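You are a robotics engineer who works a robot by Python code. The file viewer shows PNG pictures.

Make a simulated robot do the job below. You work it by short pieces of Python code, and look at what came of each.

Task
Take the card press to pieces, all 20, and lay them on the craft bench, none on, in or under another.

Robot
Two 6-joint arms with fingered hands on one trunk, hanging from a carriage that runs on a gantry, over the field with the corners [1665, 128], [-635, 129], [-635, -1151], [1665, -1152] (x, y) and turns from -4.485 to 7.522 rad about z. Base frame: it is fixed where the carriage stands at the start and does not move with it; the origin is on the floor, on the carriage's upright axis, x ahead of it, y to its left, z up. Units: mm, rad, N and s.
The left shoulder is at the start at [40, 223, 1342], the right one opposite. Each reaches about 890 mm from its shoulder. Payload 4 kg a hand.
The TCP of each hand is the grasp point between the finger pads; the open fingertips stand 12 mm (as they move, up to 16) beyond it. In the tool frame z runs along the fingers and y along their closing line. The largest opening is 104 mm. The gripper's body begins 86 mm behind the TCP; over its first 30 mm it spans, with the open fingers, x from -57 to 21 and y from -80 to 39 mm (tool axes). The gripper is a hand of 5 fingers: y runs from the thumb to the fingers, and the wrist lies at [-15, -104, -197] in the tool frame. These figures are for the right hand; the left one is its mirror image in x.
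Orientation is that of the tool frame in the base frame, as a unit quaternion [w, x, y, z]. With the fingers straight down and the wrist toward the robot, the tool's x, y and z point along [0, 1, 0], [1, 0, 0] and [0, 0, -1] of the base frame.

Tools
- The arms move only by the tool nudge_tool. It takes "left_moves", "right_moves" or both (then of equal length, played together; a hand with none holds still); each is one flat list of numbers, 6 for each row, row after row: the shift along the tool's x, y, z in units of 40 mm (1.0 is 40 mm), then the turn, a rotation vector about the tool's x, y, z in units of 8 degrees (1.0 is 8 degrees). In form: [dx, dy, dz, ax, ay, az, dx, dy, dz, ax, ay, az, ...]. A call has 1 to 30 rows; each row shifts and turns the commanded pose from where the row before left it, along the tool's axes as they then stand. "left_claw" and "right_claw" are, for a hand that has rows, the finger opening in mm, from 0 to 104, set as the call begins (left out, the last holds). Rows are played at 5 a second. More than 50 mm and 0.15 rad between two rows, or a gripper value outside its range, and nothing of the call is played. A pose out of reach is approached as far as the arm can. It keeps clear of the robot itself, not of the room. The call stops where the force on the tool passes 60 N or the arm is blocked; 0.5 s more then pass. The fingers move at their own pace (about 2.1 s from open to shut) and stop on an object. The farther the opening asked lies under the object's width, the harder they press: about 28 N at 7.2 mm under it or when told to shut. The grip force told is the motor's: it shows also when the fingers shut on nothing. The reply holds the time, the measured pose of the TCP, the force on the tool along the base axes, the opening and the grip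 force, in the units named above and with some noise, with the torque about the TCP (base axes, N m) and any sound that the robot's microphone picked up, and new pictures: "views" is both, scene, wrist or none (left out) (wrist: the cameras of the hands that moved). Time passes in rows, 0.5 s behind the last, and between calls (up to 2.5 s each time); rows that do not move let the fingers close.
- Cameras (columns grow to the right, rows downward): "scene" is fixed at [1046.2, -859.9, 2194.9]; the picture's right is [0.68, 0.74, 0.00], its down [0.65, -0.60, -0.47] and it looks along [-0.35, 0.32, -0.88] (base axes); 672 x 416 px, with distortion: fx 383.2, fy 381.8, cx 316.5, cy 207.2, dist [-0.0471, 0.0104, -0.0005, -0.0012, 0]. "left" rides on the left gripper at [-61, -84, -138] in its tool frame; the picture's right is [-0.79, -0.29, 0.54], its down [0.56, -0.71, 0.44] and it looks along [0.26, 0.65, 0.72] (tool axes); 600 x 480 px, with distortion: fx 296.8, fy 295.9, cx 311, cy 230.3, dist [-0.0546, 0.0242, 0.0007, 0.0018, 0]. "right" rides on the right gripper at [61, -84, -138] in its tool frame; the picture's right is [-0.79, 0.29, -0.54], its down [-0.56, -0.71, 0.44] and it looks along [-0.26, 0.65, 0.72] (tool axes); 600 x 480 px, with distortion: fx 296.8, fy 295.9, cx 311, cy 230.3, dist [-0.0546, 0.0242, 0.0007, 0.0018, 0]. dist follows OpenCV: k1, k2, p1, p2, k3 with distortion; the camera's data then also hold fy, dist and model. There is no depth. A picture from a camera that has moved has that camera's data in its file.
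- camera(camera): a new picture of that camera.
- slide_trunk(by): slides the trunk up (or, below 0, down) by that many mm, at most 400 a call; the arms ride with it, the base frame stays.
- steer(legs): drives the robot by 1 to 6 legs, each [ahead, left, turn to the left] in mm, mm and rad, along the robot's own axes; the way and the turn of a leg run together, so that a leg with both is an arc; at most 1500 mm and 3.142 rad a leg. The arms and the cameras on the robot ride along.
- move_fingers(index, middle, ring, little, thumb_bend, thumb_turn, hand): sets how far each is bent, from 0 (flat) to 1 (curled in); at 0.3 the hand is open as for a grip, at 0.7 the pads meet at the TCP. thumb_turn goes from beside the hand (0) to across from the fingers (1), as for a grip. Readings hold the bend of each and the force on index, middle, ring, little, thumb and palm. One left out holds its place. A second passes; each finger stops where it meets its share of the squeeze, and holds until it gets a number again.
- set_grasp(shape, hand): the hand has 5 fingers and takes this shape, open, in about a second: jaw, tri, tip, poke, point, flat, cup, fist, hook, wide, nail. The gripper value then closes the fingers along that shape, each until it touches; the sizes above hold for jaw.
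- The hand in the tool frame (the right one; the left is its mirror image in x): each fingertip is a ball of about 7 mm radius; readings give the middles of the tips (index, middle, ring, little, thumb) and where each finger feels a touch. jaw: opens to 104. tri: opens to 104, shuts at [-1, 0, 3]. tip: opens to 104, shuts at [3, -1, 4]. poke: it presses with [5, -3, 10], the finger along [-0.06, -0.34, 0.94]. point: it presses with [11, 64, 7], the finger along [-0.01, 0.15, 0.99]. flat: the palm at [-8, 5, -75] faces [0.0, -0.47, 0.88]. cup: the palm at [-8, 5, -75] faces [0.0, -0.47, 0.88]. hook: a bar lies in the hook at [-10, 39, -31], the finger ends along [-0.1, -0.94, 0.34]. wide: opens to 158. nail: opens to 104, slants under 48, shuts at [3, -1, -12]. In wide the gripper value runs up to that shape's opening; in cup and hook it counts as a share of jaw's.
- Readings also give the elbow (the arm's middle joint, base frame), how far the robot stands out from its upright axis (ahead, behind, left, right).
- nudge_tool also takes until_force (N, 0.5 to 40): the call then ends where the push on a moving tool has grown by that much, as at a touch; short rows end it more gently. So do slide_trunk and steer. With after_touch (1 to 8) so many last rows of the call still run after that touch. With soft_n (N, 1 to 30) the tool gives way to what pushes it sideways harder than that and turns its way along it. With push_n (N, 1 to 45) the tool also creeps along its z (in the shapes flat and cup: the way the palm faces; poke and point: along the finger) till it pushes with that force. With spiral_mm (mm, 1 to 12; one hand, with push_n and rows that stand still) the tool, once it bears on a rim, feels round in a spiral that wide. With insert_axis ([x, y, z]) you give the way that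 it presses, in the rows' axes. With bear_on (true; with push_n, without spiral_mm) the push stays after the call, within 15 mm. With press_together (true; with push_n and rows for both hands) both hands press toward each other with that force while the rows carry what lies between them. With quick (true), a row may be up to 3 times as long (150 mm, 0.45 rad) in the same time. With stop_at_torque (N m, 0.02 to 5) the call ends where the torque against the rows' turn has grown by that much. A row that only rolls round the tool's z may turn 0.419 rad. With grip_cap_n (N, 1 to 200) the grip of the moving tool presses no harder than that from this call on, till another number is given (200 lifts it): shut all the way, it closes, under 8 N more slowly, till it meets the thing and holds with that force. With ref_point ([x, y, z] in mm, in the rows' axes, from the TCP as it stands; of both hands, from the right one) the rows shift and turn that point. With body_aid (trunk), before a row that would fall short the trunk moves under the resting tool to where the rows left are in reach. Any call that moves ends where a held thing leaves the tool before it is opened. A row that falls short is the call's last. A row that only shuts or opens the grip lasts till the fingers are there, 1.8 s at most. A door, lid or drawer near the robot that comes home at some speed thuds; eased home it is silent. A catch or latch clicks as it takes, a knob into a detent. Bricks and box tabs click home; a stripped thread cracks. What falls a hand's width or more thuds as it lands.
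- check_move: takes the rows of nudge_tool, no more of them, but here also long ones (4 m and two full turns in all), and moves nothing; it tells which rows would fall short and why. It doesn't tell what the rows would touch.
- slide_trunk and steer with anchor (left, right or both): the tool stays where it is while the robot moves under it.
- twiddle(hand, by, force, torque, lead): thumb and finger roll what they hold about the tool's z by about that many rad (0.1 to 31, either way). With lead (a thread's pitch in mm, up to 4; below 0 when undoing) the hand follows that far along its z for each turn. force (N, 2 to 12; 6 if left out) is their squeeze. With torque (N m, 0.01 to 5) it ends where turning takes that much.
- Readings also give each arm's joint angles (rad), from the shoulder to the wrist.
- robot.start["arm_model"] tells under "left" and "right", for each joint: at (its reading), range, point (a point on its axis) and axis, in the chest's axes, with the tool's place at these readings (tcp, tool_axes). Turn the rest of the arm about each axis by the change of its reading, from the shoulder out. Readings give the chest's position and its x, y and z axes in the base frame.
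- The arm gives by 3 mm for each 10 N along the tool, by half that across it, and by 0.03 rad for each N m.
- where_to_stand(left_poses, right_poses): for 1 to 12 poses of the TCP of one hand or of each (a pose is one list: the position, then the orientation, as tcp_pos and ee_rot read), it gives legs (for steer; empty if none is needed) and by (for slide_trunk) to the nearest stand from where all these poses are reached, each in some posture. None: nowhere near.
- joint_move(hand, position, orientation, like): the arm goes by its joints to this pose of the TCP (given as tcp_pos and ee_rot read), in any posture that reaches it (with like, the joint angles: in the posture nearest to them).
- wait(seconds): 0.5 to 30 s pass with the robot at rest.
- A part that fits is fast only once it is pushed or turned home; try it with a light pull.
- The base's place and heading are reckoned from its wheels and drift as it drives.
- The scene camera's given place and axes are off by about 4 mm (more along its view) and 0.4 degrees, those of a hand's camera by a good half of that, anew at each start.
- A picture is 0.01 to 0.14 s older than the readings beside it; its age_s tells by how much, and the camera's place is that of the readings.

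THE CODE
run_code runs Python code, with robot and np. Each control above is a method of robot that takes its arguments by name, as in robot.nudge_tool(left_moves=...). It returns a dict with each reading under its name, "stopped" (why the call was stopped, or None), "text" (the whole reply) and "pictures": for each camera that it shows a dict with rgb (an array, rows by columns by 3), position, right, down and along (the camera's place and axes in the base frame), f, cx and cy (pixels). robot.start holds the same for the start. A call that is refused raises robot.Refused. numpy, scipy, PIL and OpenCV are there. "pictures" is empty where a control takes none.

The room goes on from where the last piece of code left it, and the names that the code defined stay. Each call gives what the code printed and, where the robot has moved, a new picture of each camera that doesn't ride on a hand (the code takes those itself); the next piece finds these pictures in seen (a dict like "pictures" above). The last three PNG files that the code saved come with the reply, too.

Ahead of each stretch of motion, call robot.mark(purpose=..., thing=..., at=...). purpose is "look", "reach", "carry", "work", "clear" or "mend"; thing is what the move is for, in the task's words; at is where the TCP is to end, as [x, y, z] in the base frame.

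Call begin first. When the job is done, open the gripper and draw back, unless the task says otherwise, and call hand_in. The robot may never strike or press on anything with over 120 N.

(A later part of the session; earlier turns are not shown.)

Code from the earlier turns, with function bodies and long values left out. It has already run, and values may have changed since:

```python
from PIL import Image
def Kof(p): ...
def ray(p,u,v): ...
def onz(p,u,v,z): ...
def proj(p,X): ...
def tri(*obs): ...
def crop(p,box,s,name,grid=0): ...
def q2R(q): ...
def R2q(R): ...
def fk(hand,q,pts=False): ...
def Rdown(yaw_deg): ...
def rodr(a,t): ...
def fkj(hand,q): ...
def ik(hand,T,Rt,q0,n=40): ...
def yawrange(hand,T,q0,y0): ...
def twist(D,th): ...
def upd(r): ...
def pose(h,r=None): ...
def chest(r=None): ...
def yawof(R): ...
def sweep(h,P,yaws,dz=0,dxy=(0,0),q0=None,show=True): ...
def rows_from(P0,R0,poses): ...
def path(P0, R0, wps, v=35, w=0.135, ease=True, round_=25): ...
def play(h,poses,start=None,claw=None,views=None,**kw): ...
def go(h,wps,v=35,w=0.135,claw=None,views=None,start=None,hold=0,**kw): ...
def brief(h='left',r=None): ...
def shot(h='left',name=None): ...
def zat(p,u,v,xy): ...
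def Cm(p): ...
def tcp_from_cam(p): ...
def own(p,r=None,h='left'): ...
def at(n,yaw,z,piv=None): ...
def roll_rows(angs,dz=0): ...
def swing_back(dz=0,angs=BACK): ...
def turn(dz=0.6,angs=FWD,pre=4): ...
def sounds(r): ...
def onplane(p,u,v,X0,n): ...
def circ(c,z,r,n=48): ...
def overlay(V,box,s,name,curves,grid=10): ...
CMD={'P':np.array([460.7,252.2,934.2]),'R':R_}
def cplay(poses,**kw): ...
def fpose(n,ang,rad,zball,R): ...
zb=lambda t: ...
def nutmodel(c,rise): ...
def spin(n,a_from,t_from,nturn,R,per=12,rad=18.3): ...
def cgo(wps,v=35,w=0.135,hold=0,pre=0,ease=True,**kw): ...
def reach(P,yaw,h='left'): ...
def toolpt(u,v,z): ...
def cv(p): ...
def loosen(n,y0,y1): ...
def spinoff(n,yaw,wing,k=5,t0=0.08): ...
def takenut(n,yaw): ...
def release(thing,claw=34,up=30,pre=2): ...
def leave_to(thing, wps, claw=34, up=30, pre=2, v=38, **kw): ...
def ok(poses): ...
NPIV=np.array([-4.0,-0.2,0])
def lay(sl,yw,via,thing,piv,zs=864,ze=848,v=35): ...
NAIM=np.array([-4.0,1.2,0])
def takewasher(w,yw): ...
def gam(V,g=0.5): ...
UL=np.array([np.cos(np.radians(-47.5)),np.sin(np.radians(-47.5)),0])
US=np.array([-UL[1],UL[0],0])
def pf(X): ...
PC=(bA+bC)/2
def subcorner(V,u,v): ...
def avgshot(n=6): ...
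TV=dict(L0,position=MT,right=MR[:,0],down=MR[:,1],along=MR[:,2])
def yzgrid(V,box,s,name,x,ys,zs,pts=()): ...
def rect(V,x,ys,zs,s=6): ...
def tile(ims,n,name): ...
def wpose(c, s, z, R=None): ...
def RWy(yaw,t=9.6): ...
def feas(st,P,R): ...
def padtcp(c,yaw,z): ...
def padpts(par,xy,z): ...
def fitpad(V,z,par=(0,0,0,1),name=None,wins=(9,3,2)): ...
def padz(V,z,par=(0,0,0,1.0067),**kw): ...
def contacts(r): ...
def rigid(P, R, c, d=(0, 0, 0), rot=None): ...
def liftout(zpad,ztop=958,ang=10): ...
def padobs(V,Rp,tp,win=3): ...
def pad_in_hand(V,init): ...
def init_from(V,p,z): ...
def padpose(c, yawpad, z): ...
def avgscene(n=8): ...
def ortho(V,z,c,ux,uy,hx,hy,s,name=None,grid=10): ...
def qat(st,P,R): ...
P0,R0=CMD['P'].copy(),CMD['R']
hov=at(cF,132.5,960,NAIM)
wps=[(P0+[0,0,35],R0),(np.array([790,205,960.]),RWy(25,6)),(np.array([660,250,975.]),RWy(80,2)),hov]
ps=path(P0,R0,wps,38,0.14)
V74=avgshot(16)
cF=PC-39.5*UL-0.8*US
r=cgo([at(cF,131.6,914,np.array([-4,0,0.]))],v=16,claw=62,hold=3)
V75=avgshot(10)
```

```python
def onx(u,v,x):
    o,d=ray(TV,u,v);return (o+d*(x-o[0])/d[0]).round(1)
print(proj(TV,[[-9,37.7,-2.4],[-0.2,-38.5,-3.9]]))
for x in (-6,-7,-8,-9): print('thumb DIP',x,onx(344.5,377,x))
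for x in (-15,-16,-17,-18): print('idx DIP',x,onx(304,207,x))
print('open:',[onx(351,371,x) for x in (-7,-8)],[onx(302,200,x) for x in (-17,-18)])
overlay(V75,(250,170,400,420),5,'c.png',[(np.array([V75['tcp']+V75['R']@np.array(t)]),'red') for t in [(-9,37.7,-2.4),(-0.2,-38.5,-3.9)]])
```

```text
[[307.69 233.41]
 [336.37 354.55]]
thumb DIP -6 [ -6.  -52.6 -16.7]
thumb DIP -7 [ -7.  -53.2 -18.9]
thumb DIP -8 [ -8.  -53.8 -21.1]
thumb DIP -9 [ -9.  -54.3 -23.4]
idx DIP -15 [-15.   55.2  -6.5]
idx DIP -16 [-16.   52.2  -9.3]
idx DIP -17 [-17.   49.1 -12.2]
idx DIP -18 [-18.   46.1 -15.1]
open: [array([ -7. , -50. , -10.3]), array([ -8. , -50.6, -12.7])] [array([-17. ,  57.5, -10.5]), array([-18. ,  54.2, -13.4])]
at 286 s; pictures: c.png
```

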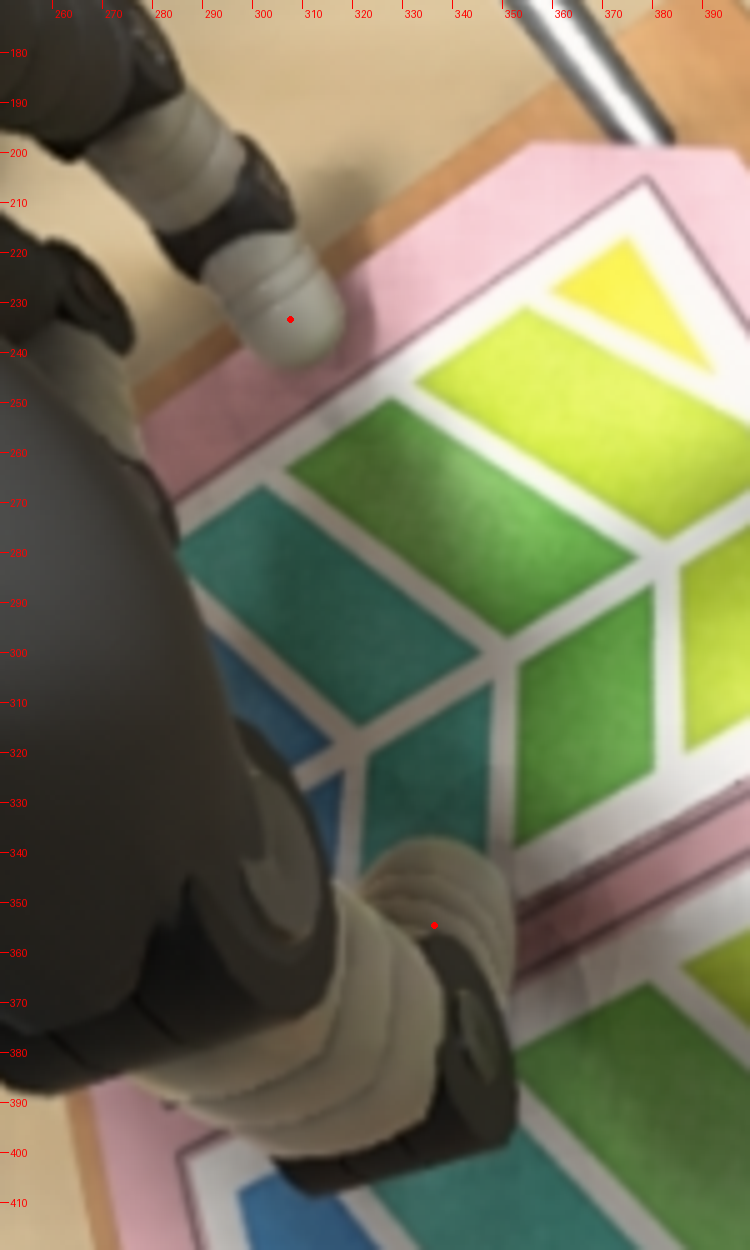

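```python
def cpose(c,yaw,z,t=-1.0,piv=np.array([-4,-0.3,5.])):
    # pose that puts the point between the nails over c at height z
    R=RWy(yaw,t);return np.array([c[0],c[1],z])-R@piv,R
cF=PC-40.0*UL-0.8*US
r=cgo([cpose(cF,131.7,902.5)],v=6,claw=66,hold=1);print(r['left_fingertips'][0],r['left_fingertips'][4],r['left_touch'])
r=cplay([(CMD['P'],CMD['R'])]*3,push_n=3);brief();print(r['left_fingertips'][0],r['left_fingertips'][4],r['left_touch']);print(r['text'].split('\n')[0],CMD['P'])
V76=own(shot());crop(V76,(250,170,450,400),5,'c.png',10)
```

```text
[-9.4, 39.2, 0.9] [0.3, -40.7, -1.4] [None, None, None, None, [-3.4, -43.0, 7.3]]
t 287.3 P [528.1 249.1 908. ] yaw 131.7 z [-0.    0.01 -1.  ] w 66.4 grip 0.0 F [0.1, 0.3, 5.2] T [-0.13, -0.19, -0.02] ff [0.1, 0.0, 0.0, 0.0, 5.2, 0.0]
[-9.4, 39.2, 0.9] [0.3, -40.7, -1.4] [None, None, None, None, [-3.4, -42.6, 8.9]]
time_s: 287.3 [528.75 246.7  907.5 ]
at 287 s; pictures: scene, c.png
```

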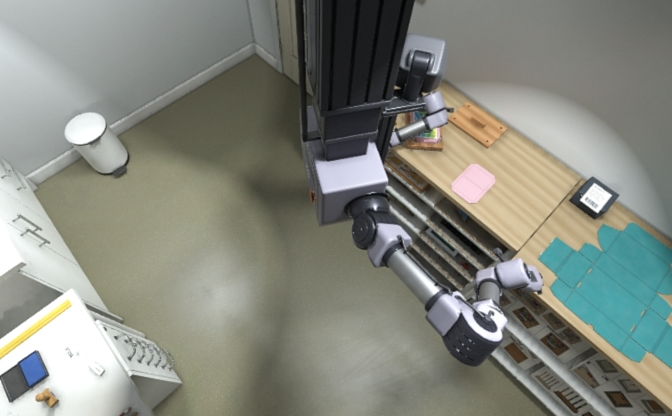

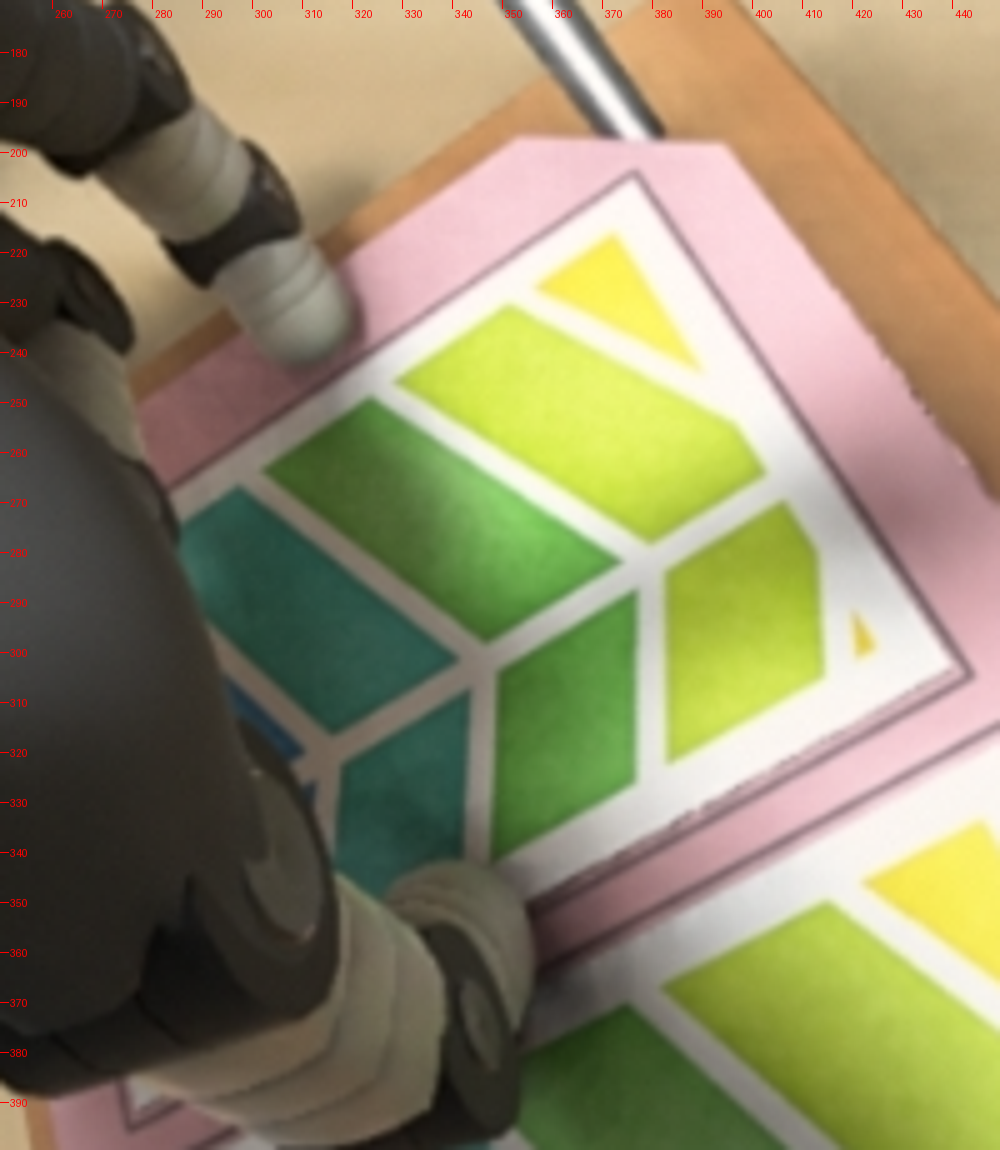

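```python
P,R=cpose(cF,131.7,902.5-2.9,t=0.6,piv=np.array([-4,-1.0,5.]))
r=cplay([(P,R)]*2,claw=62);brief();print(r['left_fingertips'][0],r['left_fingertips'][4],r['left_touch'],CMD['P'])
V77=avgshot(6);print(padz(V77,899.4,(-.9,-1.4,-.013,1.0067)))
overlay(V77,(250,170,450,400),5,'c.png',[(np.array([V77['tcp']+V77['R']@np.array(t)]),'red') for t in r['left_touch'] if t is not None])
```

```text
t 288.2 P [528.8 250.2 907. ] yaw 131.8 z [ 0.01 -0.   -1.  ] w 66.6 grip 7.5 F [0.8, -0.4, 7.9] T [-0.13, -0.18, 0.03] ff [4.2, 0.0, 0.0, 0.0, 9.8, 0.0]
[-9.0, 33.0, 0.2] [-0.2, -35.0, -0.8] [[-13.4, 34.1, 8.2], None, None, None, [-0.7, -36.5, 9.0]] [528.19 247.33 904.59]
(array([ 0.13, -2.64, -0.88]), np.float64(897.7245648843107), 66, 0.2)
at 288 s; pictures: scene, c.png
```

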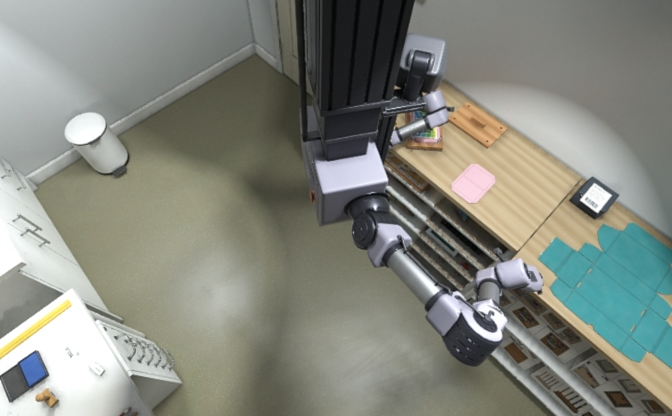

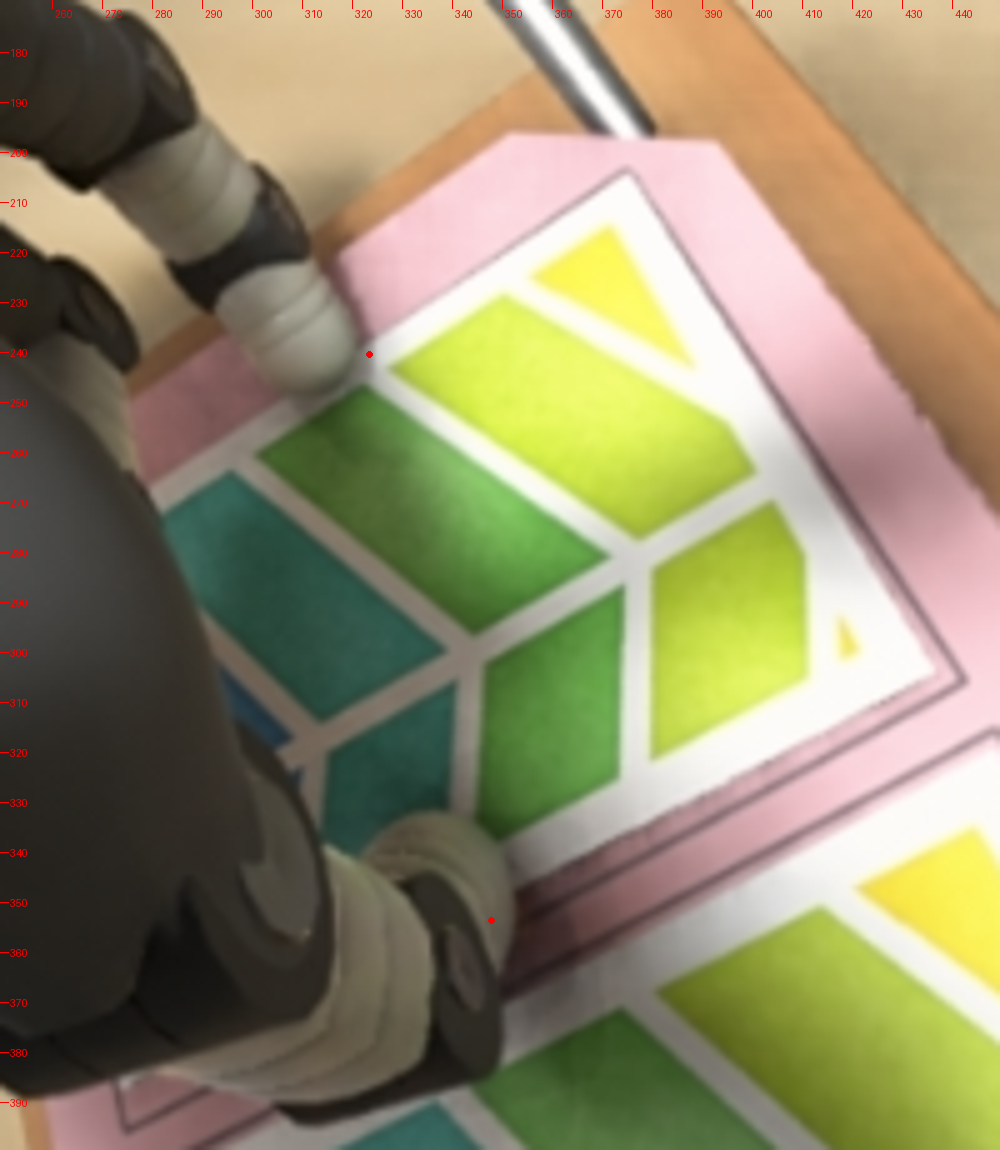

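```python
P,R=CMD['P'].copy(),CMD['R']
robot.mark(purpose='carry',thing='first card',at=[420.,415.,868.])
r=cplay([(P+[0,0,d],R) for d in (2,5,10,16)]);brief();print(r['left_fingertips'][0],r['left_fingertips'][4],r['left_touch'],CMD['P'])
V78=cv(shot());Image.fromarray(V78['rgb']).resize((1200,960),Image.BICUBIC).save('l.png')
```

```text
t 289.4 P [528.2 247.7 918.4] yaw 131.8 z [ 0.01 -0.01 -1.  ] w 67.6 grip 6.6 F [0.2, 0.1, -0.2] T [-0.02, 0.01, 0.02] ff [3.8, 0.1, 0.1, 0.0, 3.9, 0.1]
[-8.9, 34.4, -0.1] [-1.2, -34.5, 0.3] [[-12.9, 35.1, 7.9], None, None, None, [6.1, -34.8, 8.7]] [528.19 247.33 920.59]
at 289 s; pictures: scene, l.png
```

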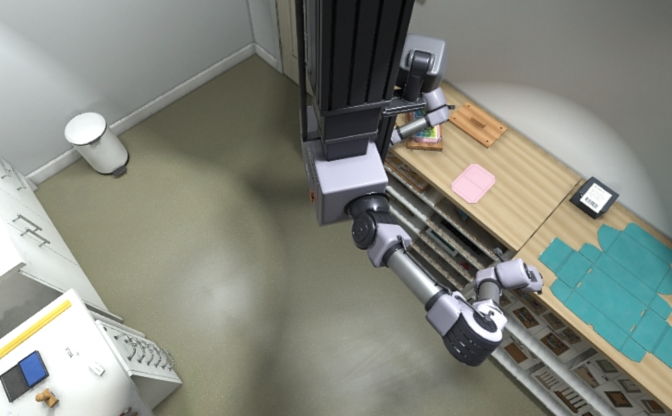

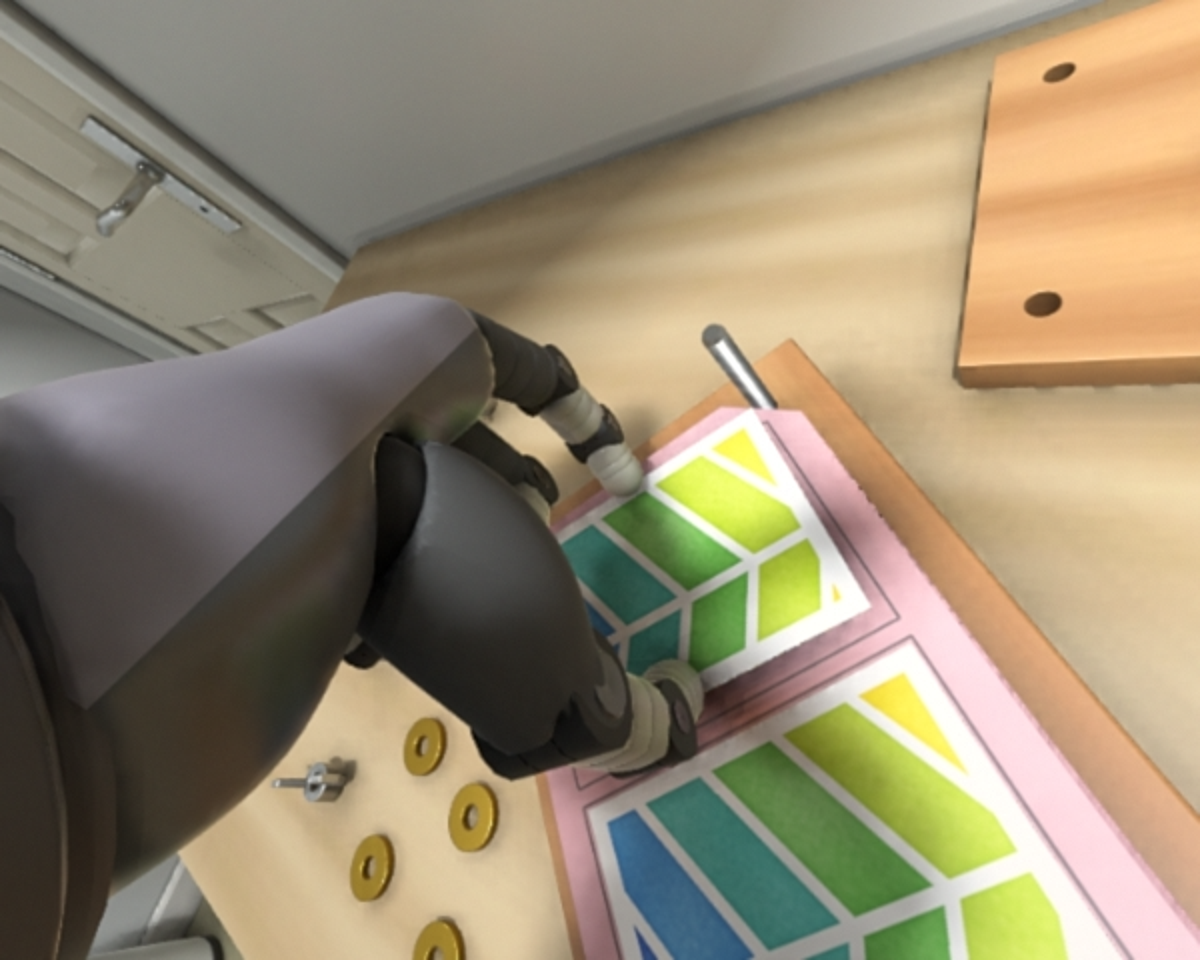

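```python
pz=padz(V78,900,(-.9,-1.4,-.013,1.0067));print(pz)
dzc=float(np.clip(899.6-pz[1],-2.5,0));CMD['P']=CMD['P']+[0,0,dzc];print(dzc)
CP=np.array([-4,0,8.7])
def carrycard(tg,yaw,via,zl=861.5):
    P,R=CMD['P'].copy(),CMD['R']
    wps=[(np.r_[P[:2],948],R)]+via+[cpose(tg,yaw,900,.6,CP),cpose(tg,yaw,872,.6,CP)]
    ps=path(P,R,wps,30,0.12);ps+=[cpose(tg,yaw,z,.6,CP) for z in (866,zl+1,zl)]
    return ps
ps=carrycard((420,415),90,[cpose((515,275),127,952,.6,CP),cpose((440,385),98,948,.6,CP),cpose((423,411),91,925,.6,CP)])
print(len(ps))
if ok(ps):
    r=cplay(ps);brief();print(r['left_touch'])
    V79=cv(shot());Image.fromarray(V79['rgb']).resize((1200,960),Image.BICUBIC).save('l.png')
```

```text
(array([-0.46, -1.23, -0.65]), np.float64(901.8869526415824), 65, 0.17)
-2.2869526415823884
14
every row is in reach
STOPPED: stopped in row 7 (left hand): the held thing left the tool; the commanded pose is now the measured one
t 291.2 P [464.8 342.3 959.4] yaw 109.1 z [ 0.   -0.02 -1.  ] w 65.5 grip 7.4 F [0.0, 0.0, -0.2] T [-0.05, 0.01, -0.02] ff [0.1, 0.0, 0.0, 0.1, 0.0, 0.1]
Traceback (most recent call last):
  File "code109", line 12, in <module>
    r=cplay(ps);brief();print(r['left_touch'])
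                              ~^^^^^^^^^^^^^^
KeyError: 'left_touch'
at 291 s; pictures: scene
```

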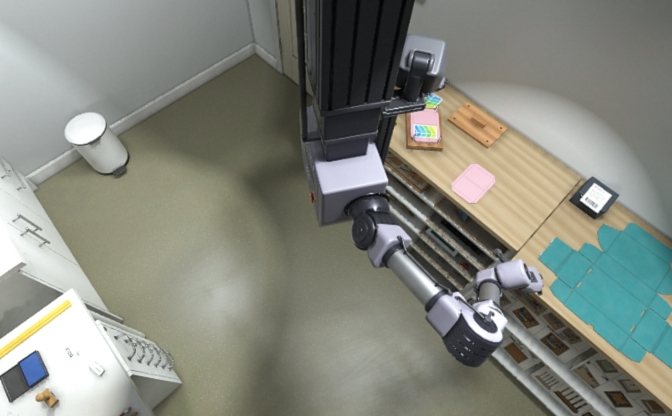

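```python
print(r['text'][:900])
V79=avgshot(6);Image.fromarray(V79['rgb']).resize((1200,960),Image.BICUBIC).save('l.png')
SS=avgscene(6);crop(SS,(390,70,520,200),7,'s.png',10)
ortho(V79,861,(490,360),np.array([1.,0,0]),np.array([0,1.,0]),130,130,4,'o.png')
```

```text
time_s: 291.2
left_tcp_pos: [464.8, 342.3, 959.4]
left_ee_rot: [0.0, -0.166, 0.986, -0.008]
left_ft_force: [0.0, 0.0, -0.2]
left_wrist_torque: [-0.05, 0.01, -0.02]
left_width: 65.5
left_finger_force: 7.4
left_shape: nail
left_bend: [0.52, 0.94, 0.96, 0.97, 0.42, 1.0]
left_finger forces: [0.1, 0.0, 0.0, 0.1, 0.0, 0.1]
left_fingertips: [[-9.7, 32.6, -1.0], [9.9, -2.4, -49.1], [26.1, -7.2, -56.7], [42.8, -10.1, -63.4], [-0.3, -37.4, 0.8]]
left_joint angles: [0.461, 0.471, 0.0, 1.583, 0.009, -1.599, 0.744]
left_elbow: [404.7, -31.2, 1020.0]
right_tcp_pos: [1211.3, -166.6, 1022.8]
right_ee_rot: [0.0, 0.259, 0.966, -0.001]
right_ft_force: [-0.3, -0.2, 0.4]
right_wrist_torque: [-0.01, -0.02, 0.0]
right_width: 103.5
right_finger_force: 0.0
right_shape: jaw
right_bend: [0.3, 0.3, 0.3, 0.3, 0.3, 0.98]
right_finger forces: [0.1, 0.0, 0.1, 0.1, 0.0, 0.0]
right_fingertips: [[11.2, 57.8, 2.5], [-10.6,
at 291 s; pictures: l.png, s.png, o.png
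```

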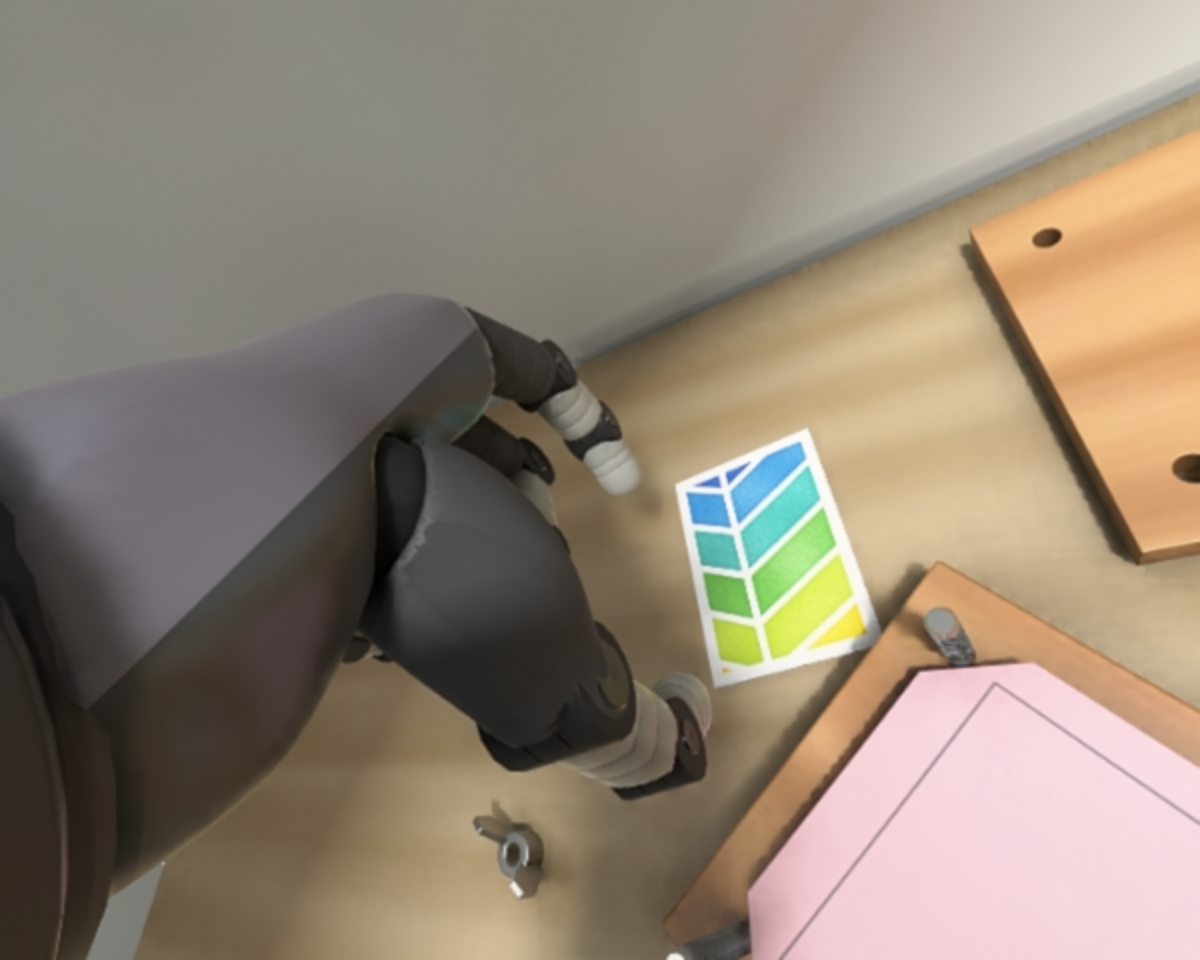

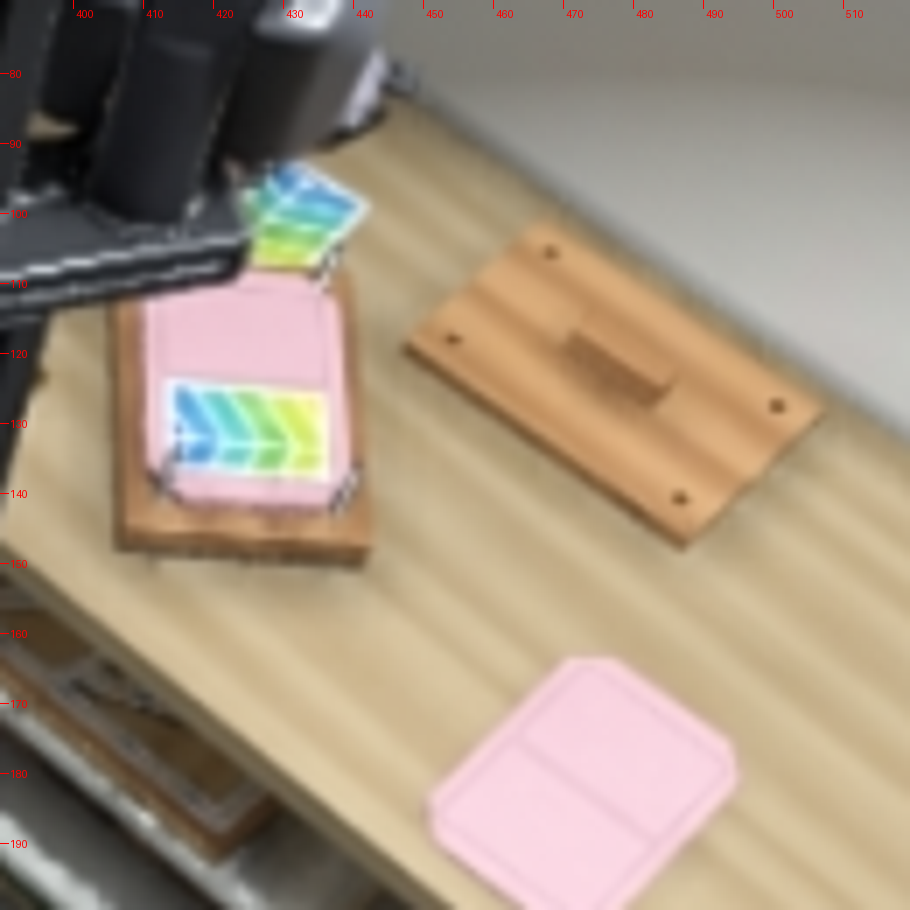

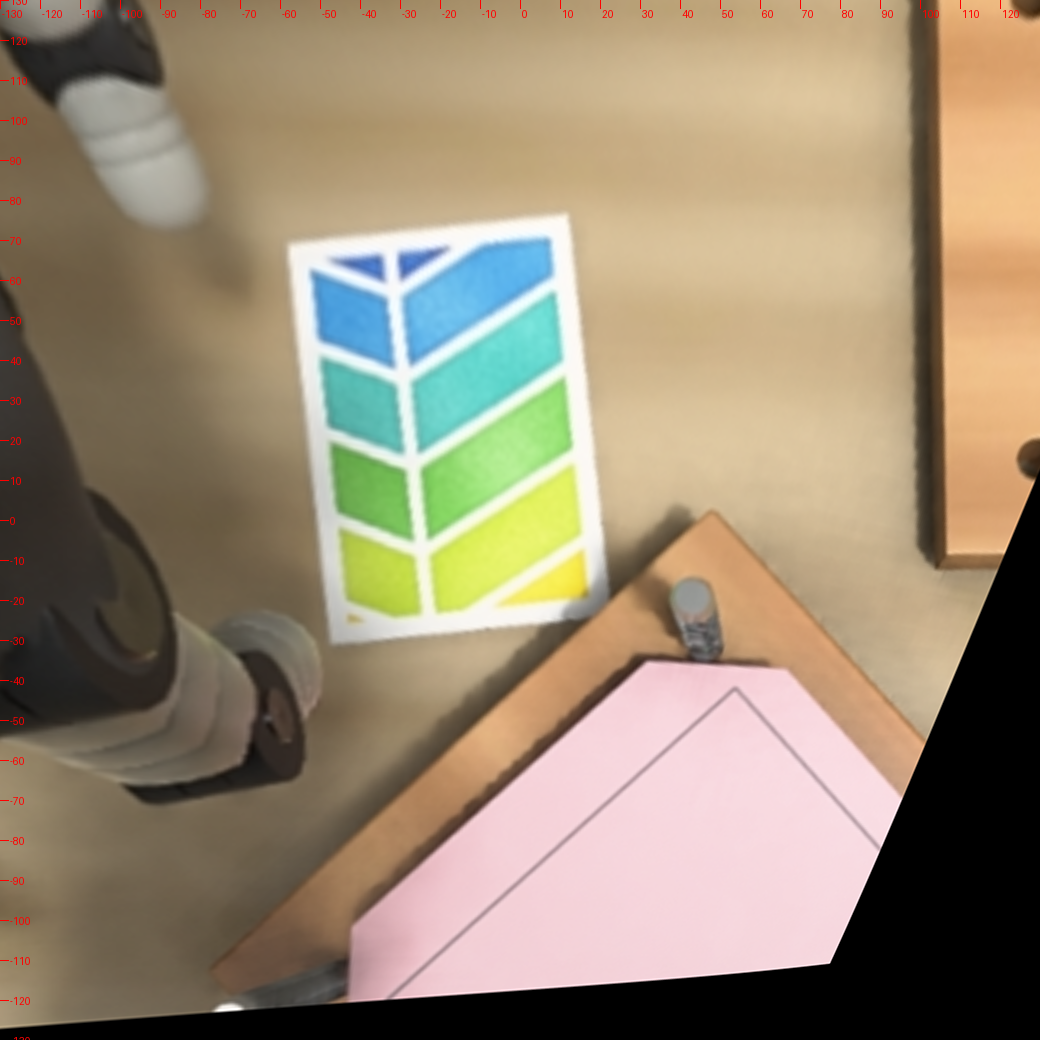

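```python
print([l for l in r['text'].split('\n') if 'sound' in l.lower() or 'thud' in l.lower()])
print('card1 corners',[onz(V79,u/2,v/2,860.8).round(0) for u,v in [(676,485),(807,429),(716,687)]],'base corner',onz(V79,938/2,561/2,887).round(0))
CP=np.array([-4.7,-1.0,8.9]);CT=1.7;SK=6.4
cN=PC+38.6*UL-1.8*US;yw=132.5-.75+SK
P,R=CMD['P'].copy(),CMD['R']
wps=[cpose(cN+[-25,35,0],yw-5,950,CT,CP),cpose(cN,yw,930,CT,CP),cpose(cN,yw,909,CT,CP)]
ps=path(P,R,wps,36,0.13)
if ok(ps):
    robot.mark(purpose='reach',thing='second card',at=[float(x) for x in cpose(cN,yw,899.6,CT,CP)[0]])
    r=cplay(ps,claw=66);brief();print(r['left_fingertips'][0],r['left_fingertips'][4],r['left_joint angles'])
    V80=avgshot(8);pz=padz(V80,899.6,(-.6,-1.3,-.013,1.0067));print(pz)
    ortho(V80,pz[1]+.8,PC+30*UL,UL,US,80,80,6,'o.png')
```

```text
[]
card1 corners [array([433., 428., 861.]), array([502., 436., 861.]), array([444., 329., 861.])] base corner [539. 354. 887.]
every row is in reach
t 293.3 P [581.9 189.7 918.8] yaw 138.4 z [ 0.02 -0.02 -1.  ] w 66.0 grip 0.0 F [0.9, 0.9, -1.0] T [0.0, 0.0, 0.01] ff [0.0, 0.1, 0.0, 0.1, 0.0, 0.0]
[-9.4, 38.9, -0.3] [-0.5, -40.3, -0.2] [0.332, -0.096, 0.0, 1.74, -0.733, -1.857, 1.096]
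(array([-2.07, -2.02, -0.73]), np.float64(898.1491996811129), 83, 0.19)
at 293 s; pictures: scene, o.png
```

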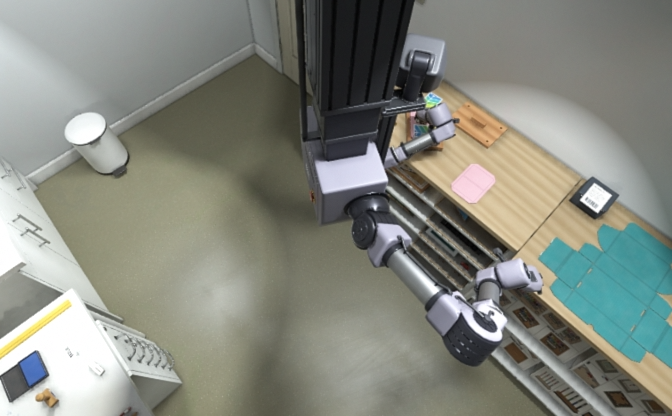

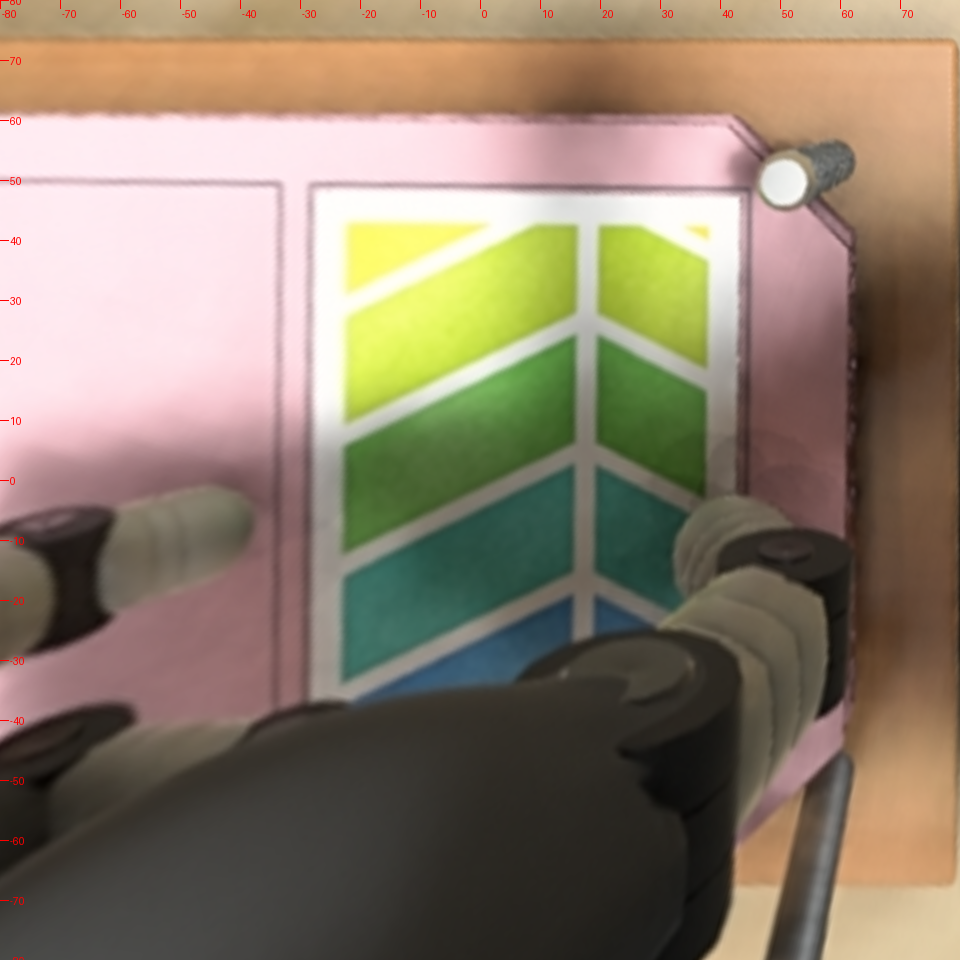

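```python
cN=PC+37.5*UL-2.5*US;zs=898.15
r=cplay([cpose(cN,yw,z,CT,CP) for z in (903,899,zs-.6,zs-.6,zs-.6)]);brief();print(r['left_fingertips'][0],r['left_fingertips'][4],r.get('left_touch'),r.get('left_mean force'))
```

```text
t 294.4 P [579.8 190.5 908.2] yaw 138.4 z [ 0.02 -0.02 -1.  ] w 65.8 grip 0.0 F [-0.4, 0.3, 2.0] T [0.06, 0.04, 0.0] ff [1.7, 0.0, 0.0, 0.1, 0.0, 0.0]
[-9.4, 38.9, -0.3] [-0.5, -40.3, -0.2] [[-12.9, 40.2, 7.8], None, None, None, None] [-0.19, 0.08, 1.27]
at 294 s; pictures: scene
```

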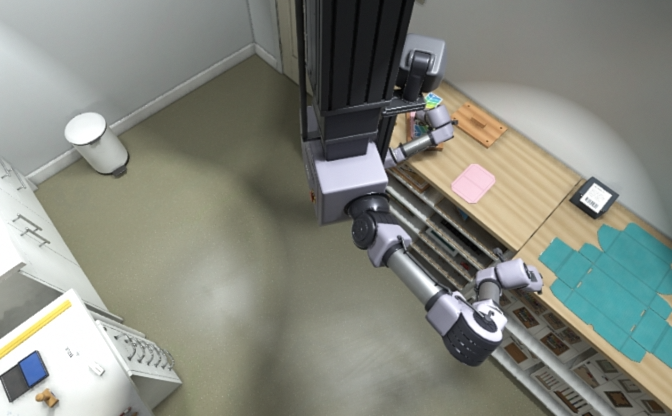

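```python
CT=1.0
r=cplay([cpose(cN,yw,zs-1.2,CT,CP)]*2);brief();print(r['left_fingertips'][0],r['left_fingertips'][4],r.get('left_touch'))
ff=r['left_finger forces']
if min(ff[0],ff[4])>0.5:
    r=cplay([(CMD['P'],CMD['R'])]*4,claw=60,grip_cap_n=3);brief();print(r['left_fingertips'][0],r['left_fingertips'][4],r.get('left_touch'))
    V81=avgshot(4);crop(V81,(250,170,450,400),5,'c.png',10)
```

```text
t 295.2 P [580.5 190.1 906.3] yaw 138.3 z [ 0.01 -0.01 -1.  ] w 65.8 grip 0.0 F [0.7, 0.2, 1.9] T [0.04, 0.08, 0.02] ff [2.8, 0.1, 0.0, 0.1, 0.0, 0.0]
[-9.4, 38.9, -0.3] [-0.5, -40.3, -0.2] [[-13.2, 40.5, 8.2], None, None, None, None]
at 295 s; pictures: scene
```

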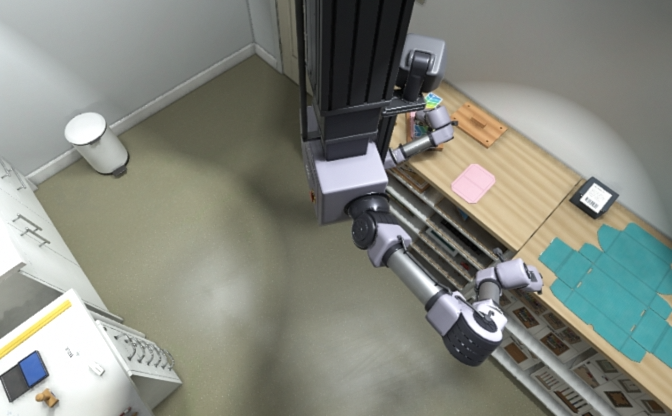

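```python
CT=-0.1
r=cplay([cpose(cN,yw,zs-1.3,CT,CP)]*1);brief();print(r['left_fingertips'][0],r['left_fingertips'][4],r.get('left_touch'))
ff=r['left_finger forces']
if min(ff[0],ff[4])>0.4:
    r=cplay([(CMD['P'],CMD['R'])]*4,claw=60,grip_cap_n=3);brief();print(r['left_fingertips'][0],r['left_fingertips'][4],r.get('left_touch'))
    V81=avgshot(4);crop(V81,(250,170,450,400),5,'c.png',10)
```

```text
t 295.8 P [580.9 189.3 907.2] yaw 138.3 z [-0. -0. -1.] w 65.8 grip 0.1 F [-1.2, -0.1, 2.6] T [-0.06, -0.06, 0.01] ff [0.4, 0.0, 0.0, 0.0, 2.3, 0.1]
[-9.4, 38.9, -0.3] [0.0, -41.2, -1.2] [[-12.8, 41.6, 7.2], None, None, None, [-3.4, -42.1, 8.3]]
at 296 s; pictures: scene
```

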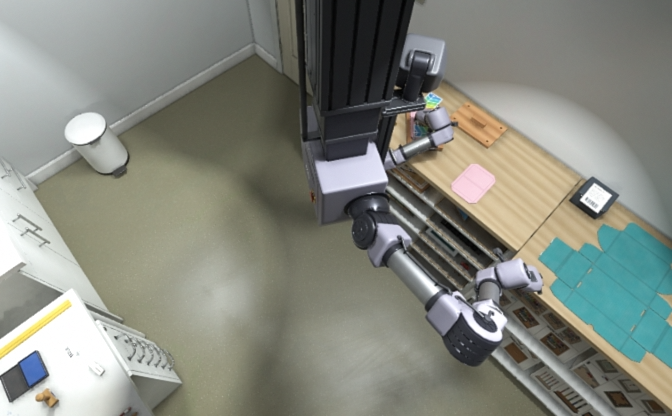

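```python
CT=0.5
r=cplay([cpose(cN,yw,zs-1.6,CT,CP)]*4,claw=60,grip_cap_n=3);brief();print(r['left_fingertips'][0],r['left_fingertips'][4],r.get('left_touch'))
V81=avgshot(4);crop(V81,(250,170,450,400),5,'c.png',10)
```

```text
t 296.7 P [580.7 191.  906.4] yaw 138.3 z [ 0.   -0.01 -1.  ] w 64.9 grip 3.2 F [-0.3, 0.7, 1.3] T [0.03, 0.01, 0.0] ff [0.9, 0.0, 0.1, 0.0, 0.0, 0.1]
[-8.7, 34.7, -0.7] [-0.8, -35.6, -2.6] [[-13.8, 35.3, 7.4], None, None, None, None]
at 297 s; pictures: scene, c.png
```

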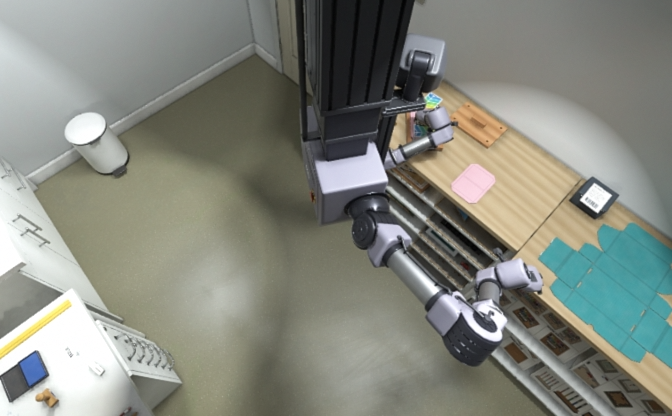

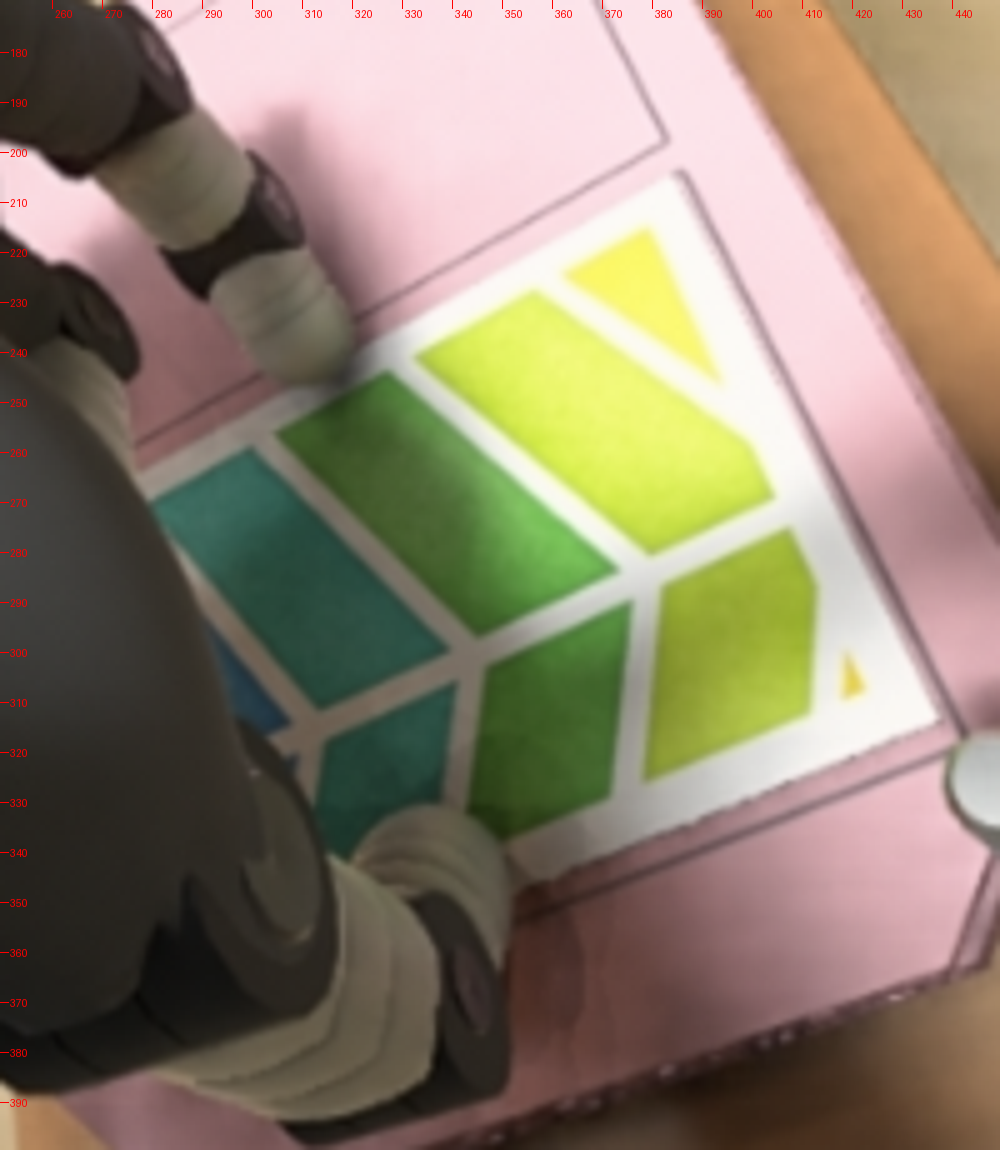

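```python
def cardcorners_tool(uvs,zt):
    out=[]
    for u,v in uvs:
        o,d=ray(TV,u,v);out.append(o+d*(zt-o[2])/d[2])
    return np.array(out)
for zt in (6.5,7.5):
    C=cardcorners_tool([(385.3,203.5),(438,313.5),(357,345.5),(330,235.5)],zt);print(C.round(1),np.linalg.norm(C[0]-C[1]).round(1))
print(padz(V81,898,(-2,-2,-.013,1.0067)),CMD['P'])
```

```text
[[-59.1  29.2   6.5]
 [-50.5 -41.1   6.5]
 [ -8.  -36.    6.5]
 [-19.3  33.1   6.5]] 70.8
[[-59.1  30.    7.5]
 [-50.4 -40.8   7.5]
 [ -7.6 -35.6   7.5]
 [-19.   33.9   7.5]] 71.3
(array([-1.35, -2.47, -0.77]), np.float64(897.7735124862465), 66, 0.19) [579.04 188.13 905.44]
at 297 s; pictures: none, as the robot has not moved
```

```python
CT=-0.6
r=cplay([cpose(cN+0.8*UL,yw,zs-3.0,CT,CP)]*2);brief();print(r['left_fingertips'][0],r['left_fingertips'][4],r.get('left_touch'))
V82=avgshot(4);crop(V82,(250,170,450,400),5,'c.png',10)
```

```text
t 297.3 P [580.4 189.2 907.3] yaw 138.4 z [-0.01  0.   -1.  ] w 64.8 grip 3.7 F [-0.3, 0.3, 4.4] T [-0.07, -0.11, 0.02] ff [0.0, 0.1, 0.0, 0.0, 4.2, 0.0]
[-8.8, 33.6, -0.1] [-0.8, -35.5, -1.4] [None, None, None, None, [-2.9, -35.0, 5.8]]
at 297 s; pictures: scene, c.png
```

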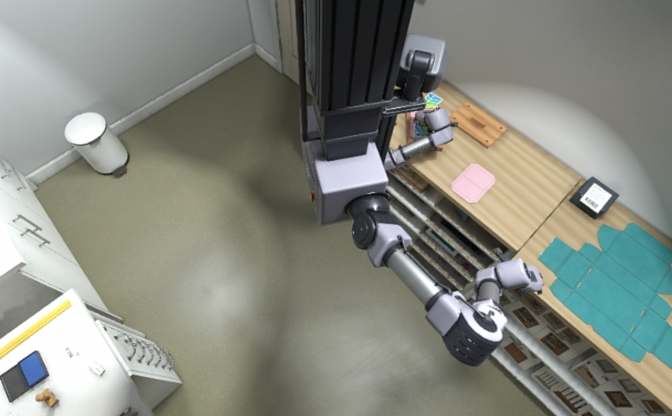

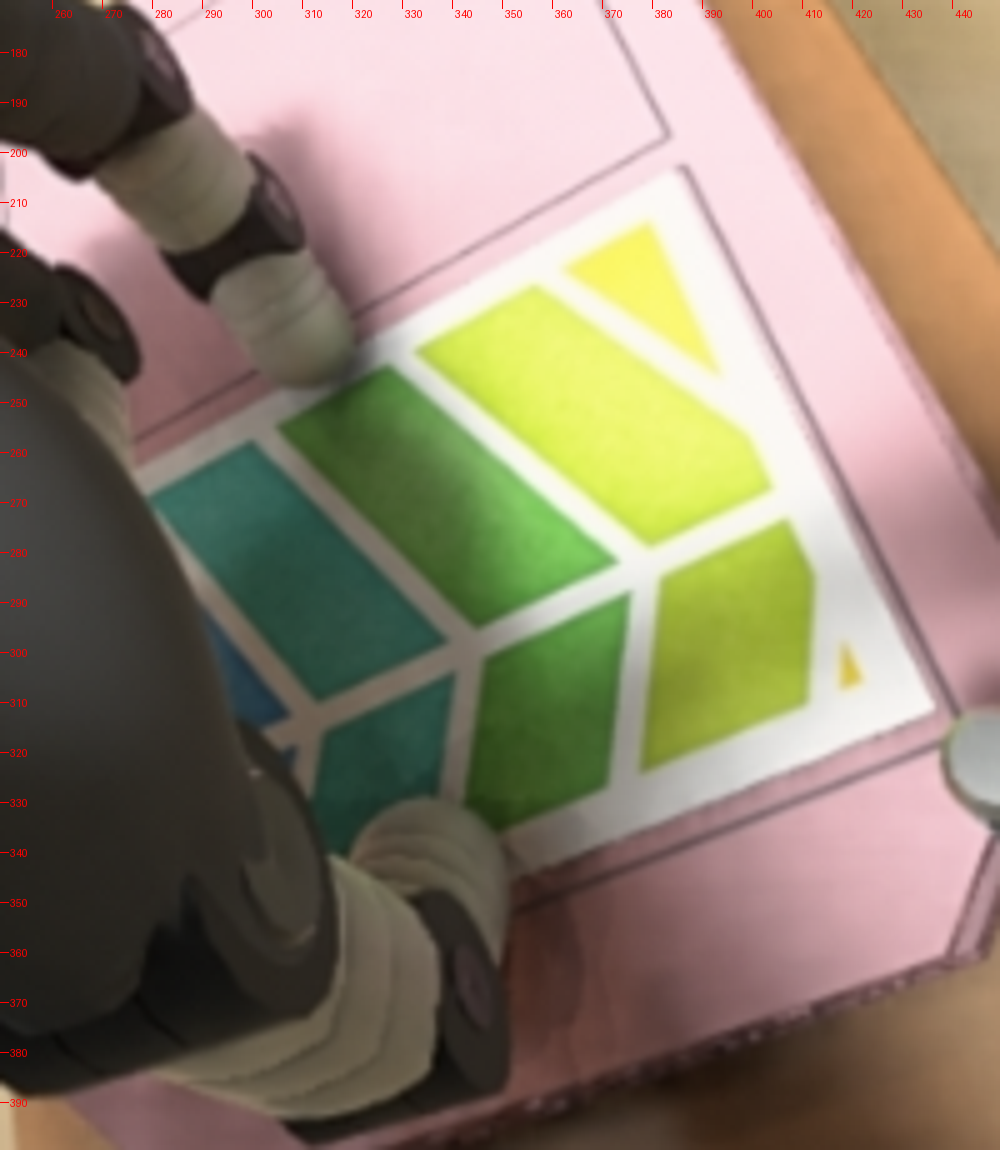

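```python
robot.mark(purpose='mend',thing='second card',at=[float(x) for x in cpose(cN,yw,zs,CT,CP)[0]])
cN=cN-0.9*UL;CT=0.5
r=cplay([cpose(cN,yw,zs+2,CT,CP)]*1,grip_cap_n=7)
r=cplay([cpose(cN,yw,z,CT,CP) for z in (zs+2,zs+2,zs-1,zs-2.6,zs-2.6)],claw=66);brief();print(r['left_fingertips'][0],r['left_fingertips'][4],r.get('left_touch'))
ff=r['left_finger forces']
if min(ff[0],ff[4])>0.8:
    r=cplay([cpose(cN,yw,zs-3.2,CT,CP)]*2,claw=62);brief();print(r['left_fingertips'][0],r['left_fingertips'][4],r.get('left_touch'))
V83=avgshot(4);crop(V83,(250,170,450,400),5,'c.png',10)
```

```text
t 299.2 P [579.1 189.3 906.9] yaw 138.3 z [ 0. -0. -1.] w 66.3 grip 0.0 F [1.1, 0.2, 4.1] T [0.13, 0.08, -0.02] ff [4.2, 0.0, 0.0, 0.1, 0.3, 0.1]
[-9.1, 39.6, 0.6] [0.6, -40.7, -1.7] [[-13.2, 39.8, 9.0], None, None, None, [-4.1, -43.7, 9.1]]
at 299 s; pictures: scene, c.png
```

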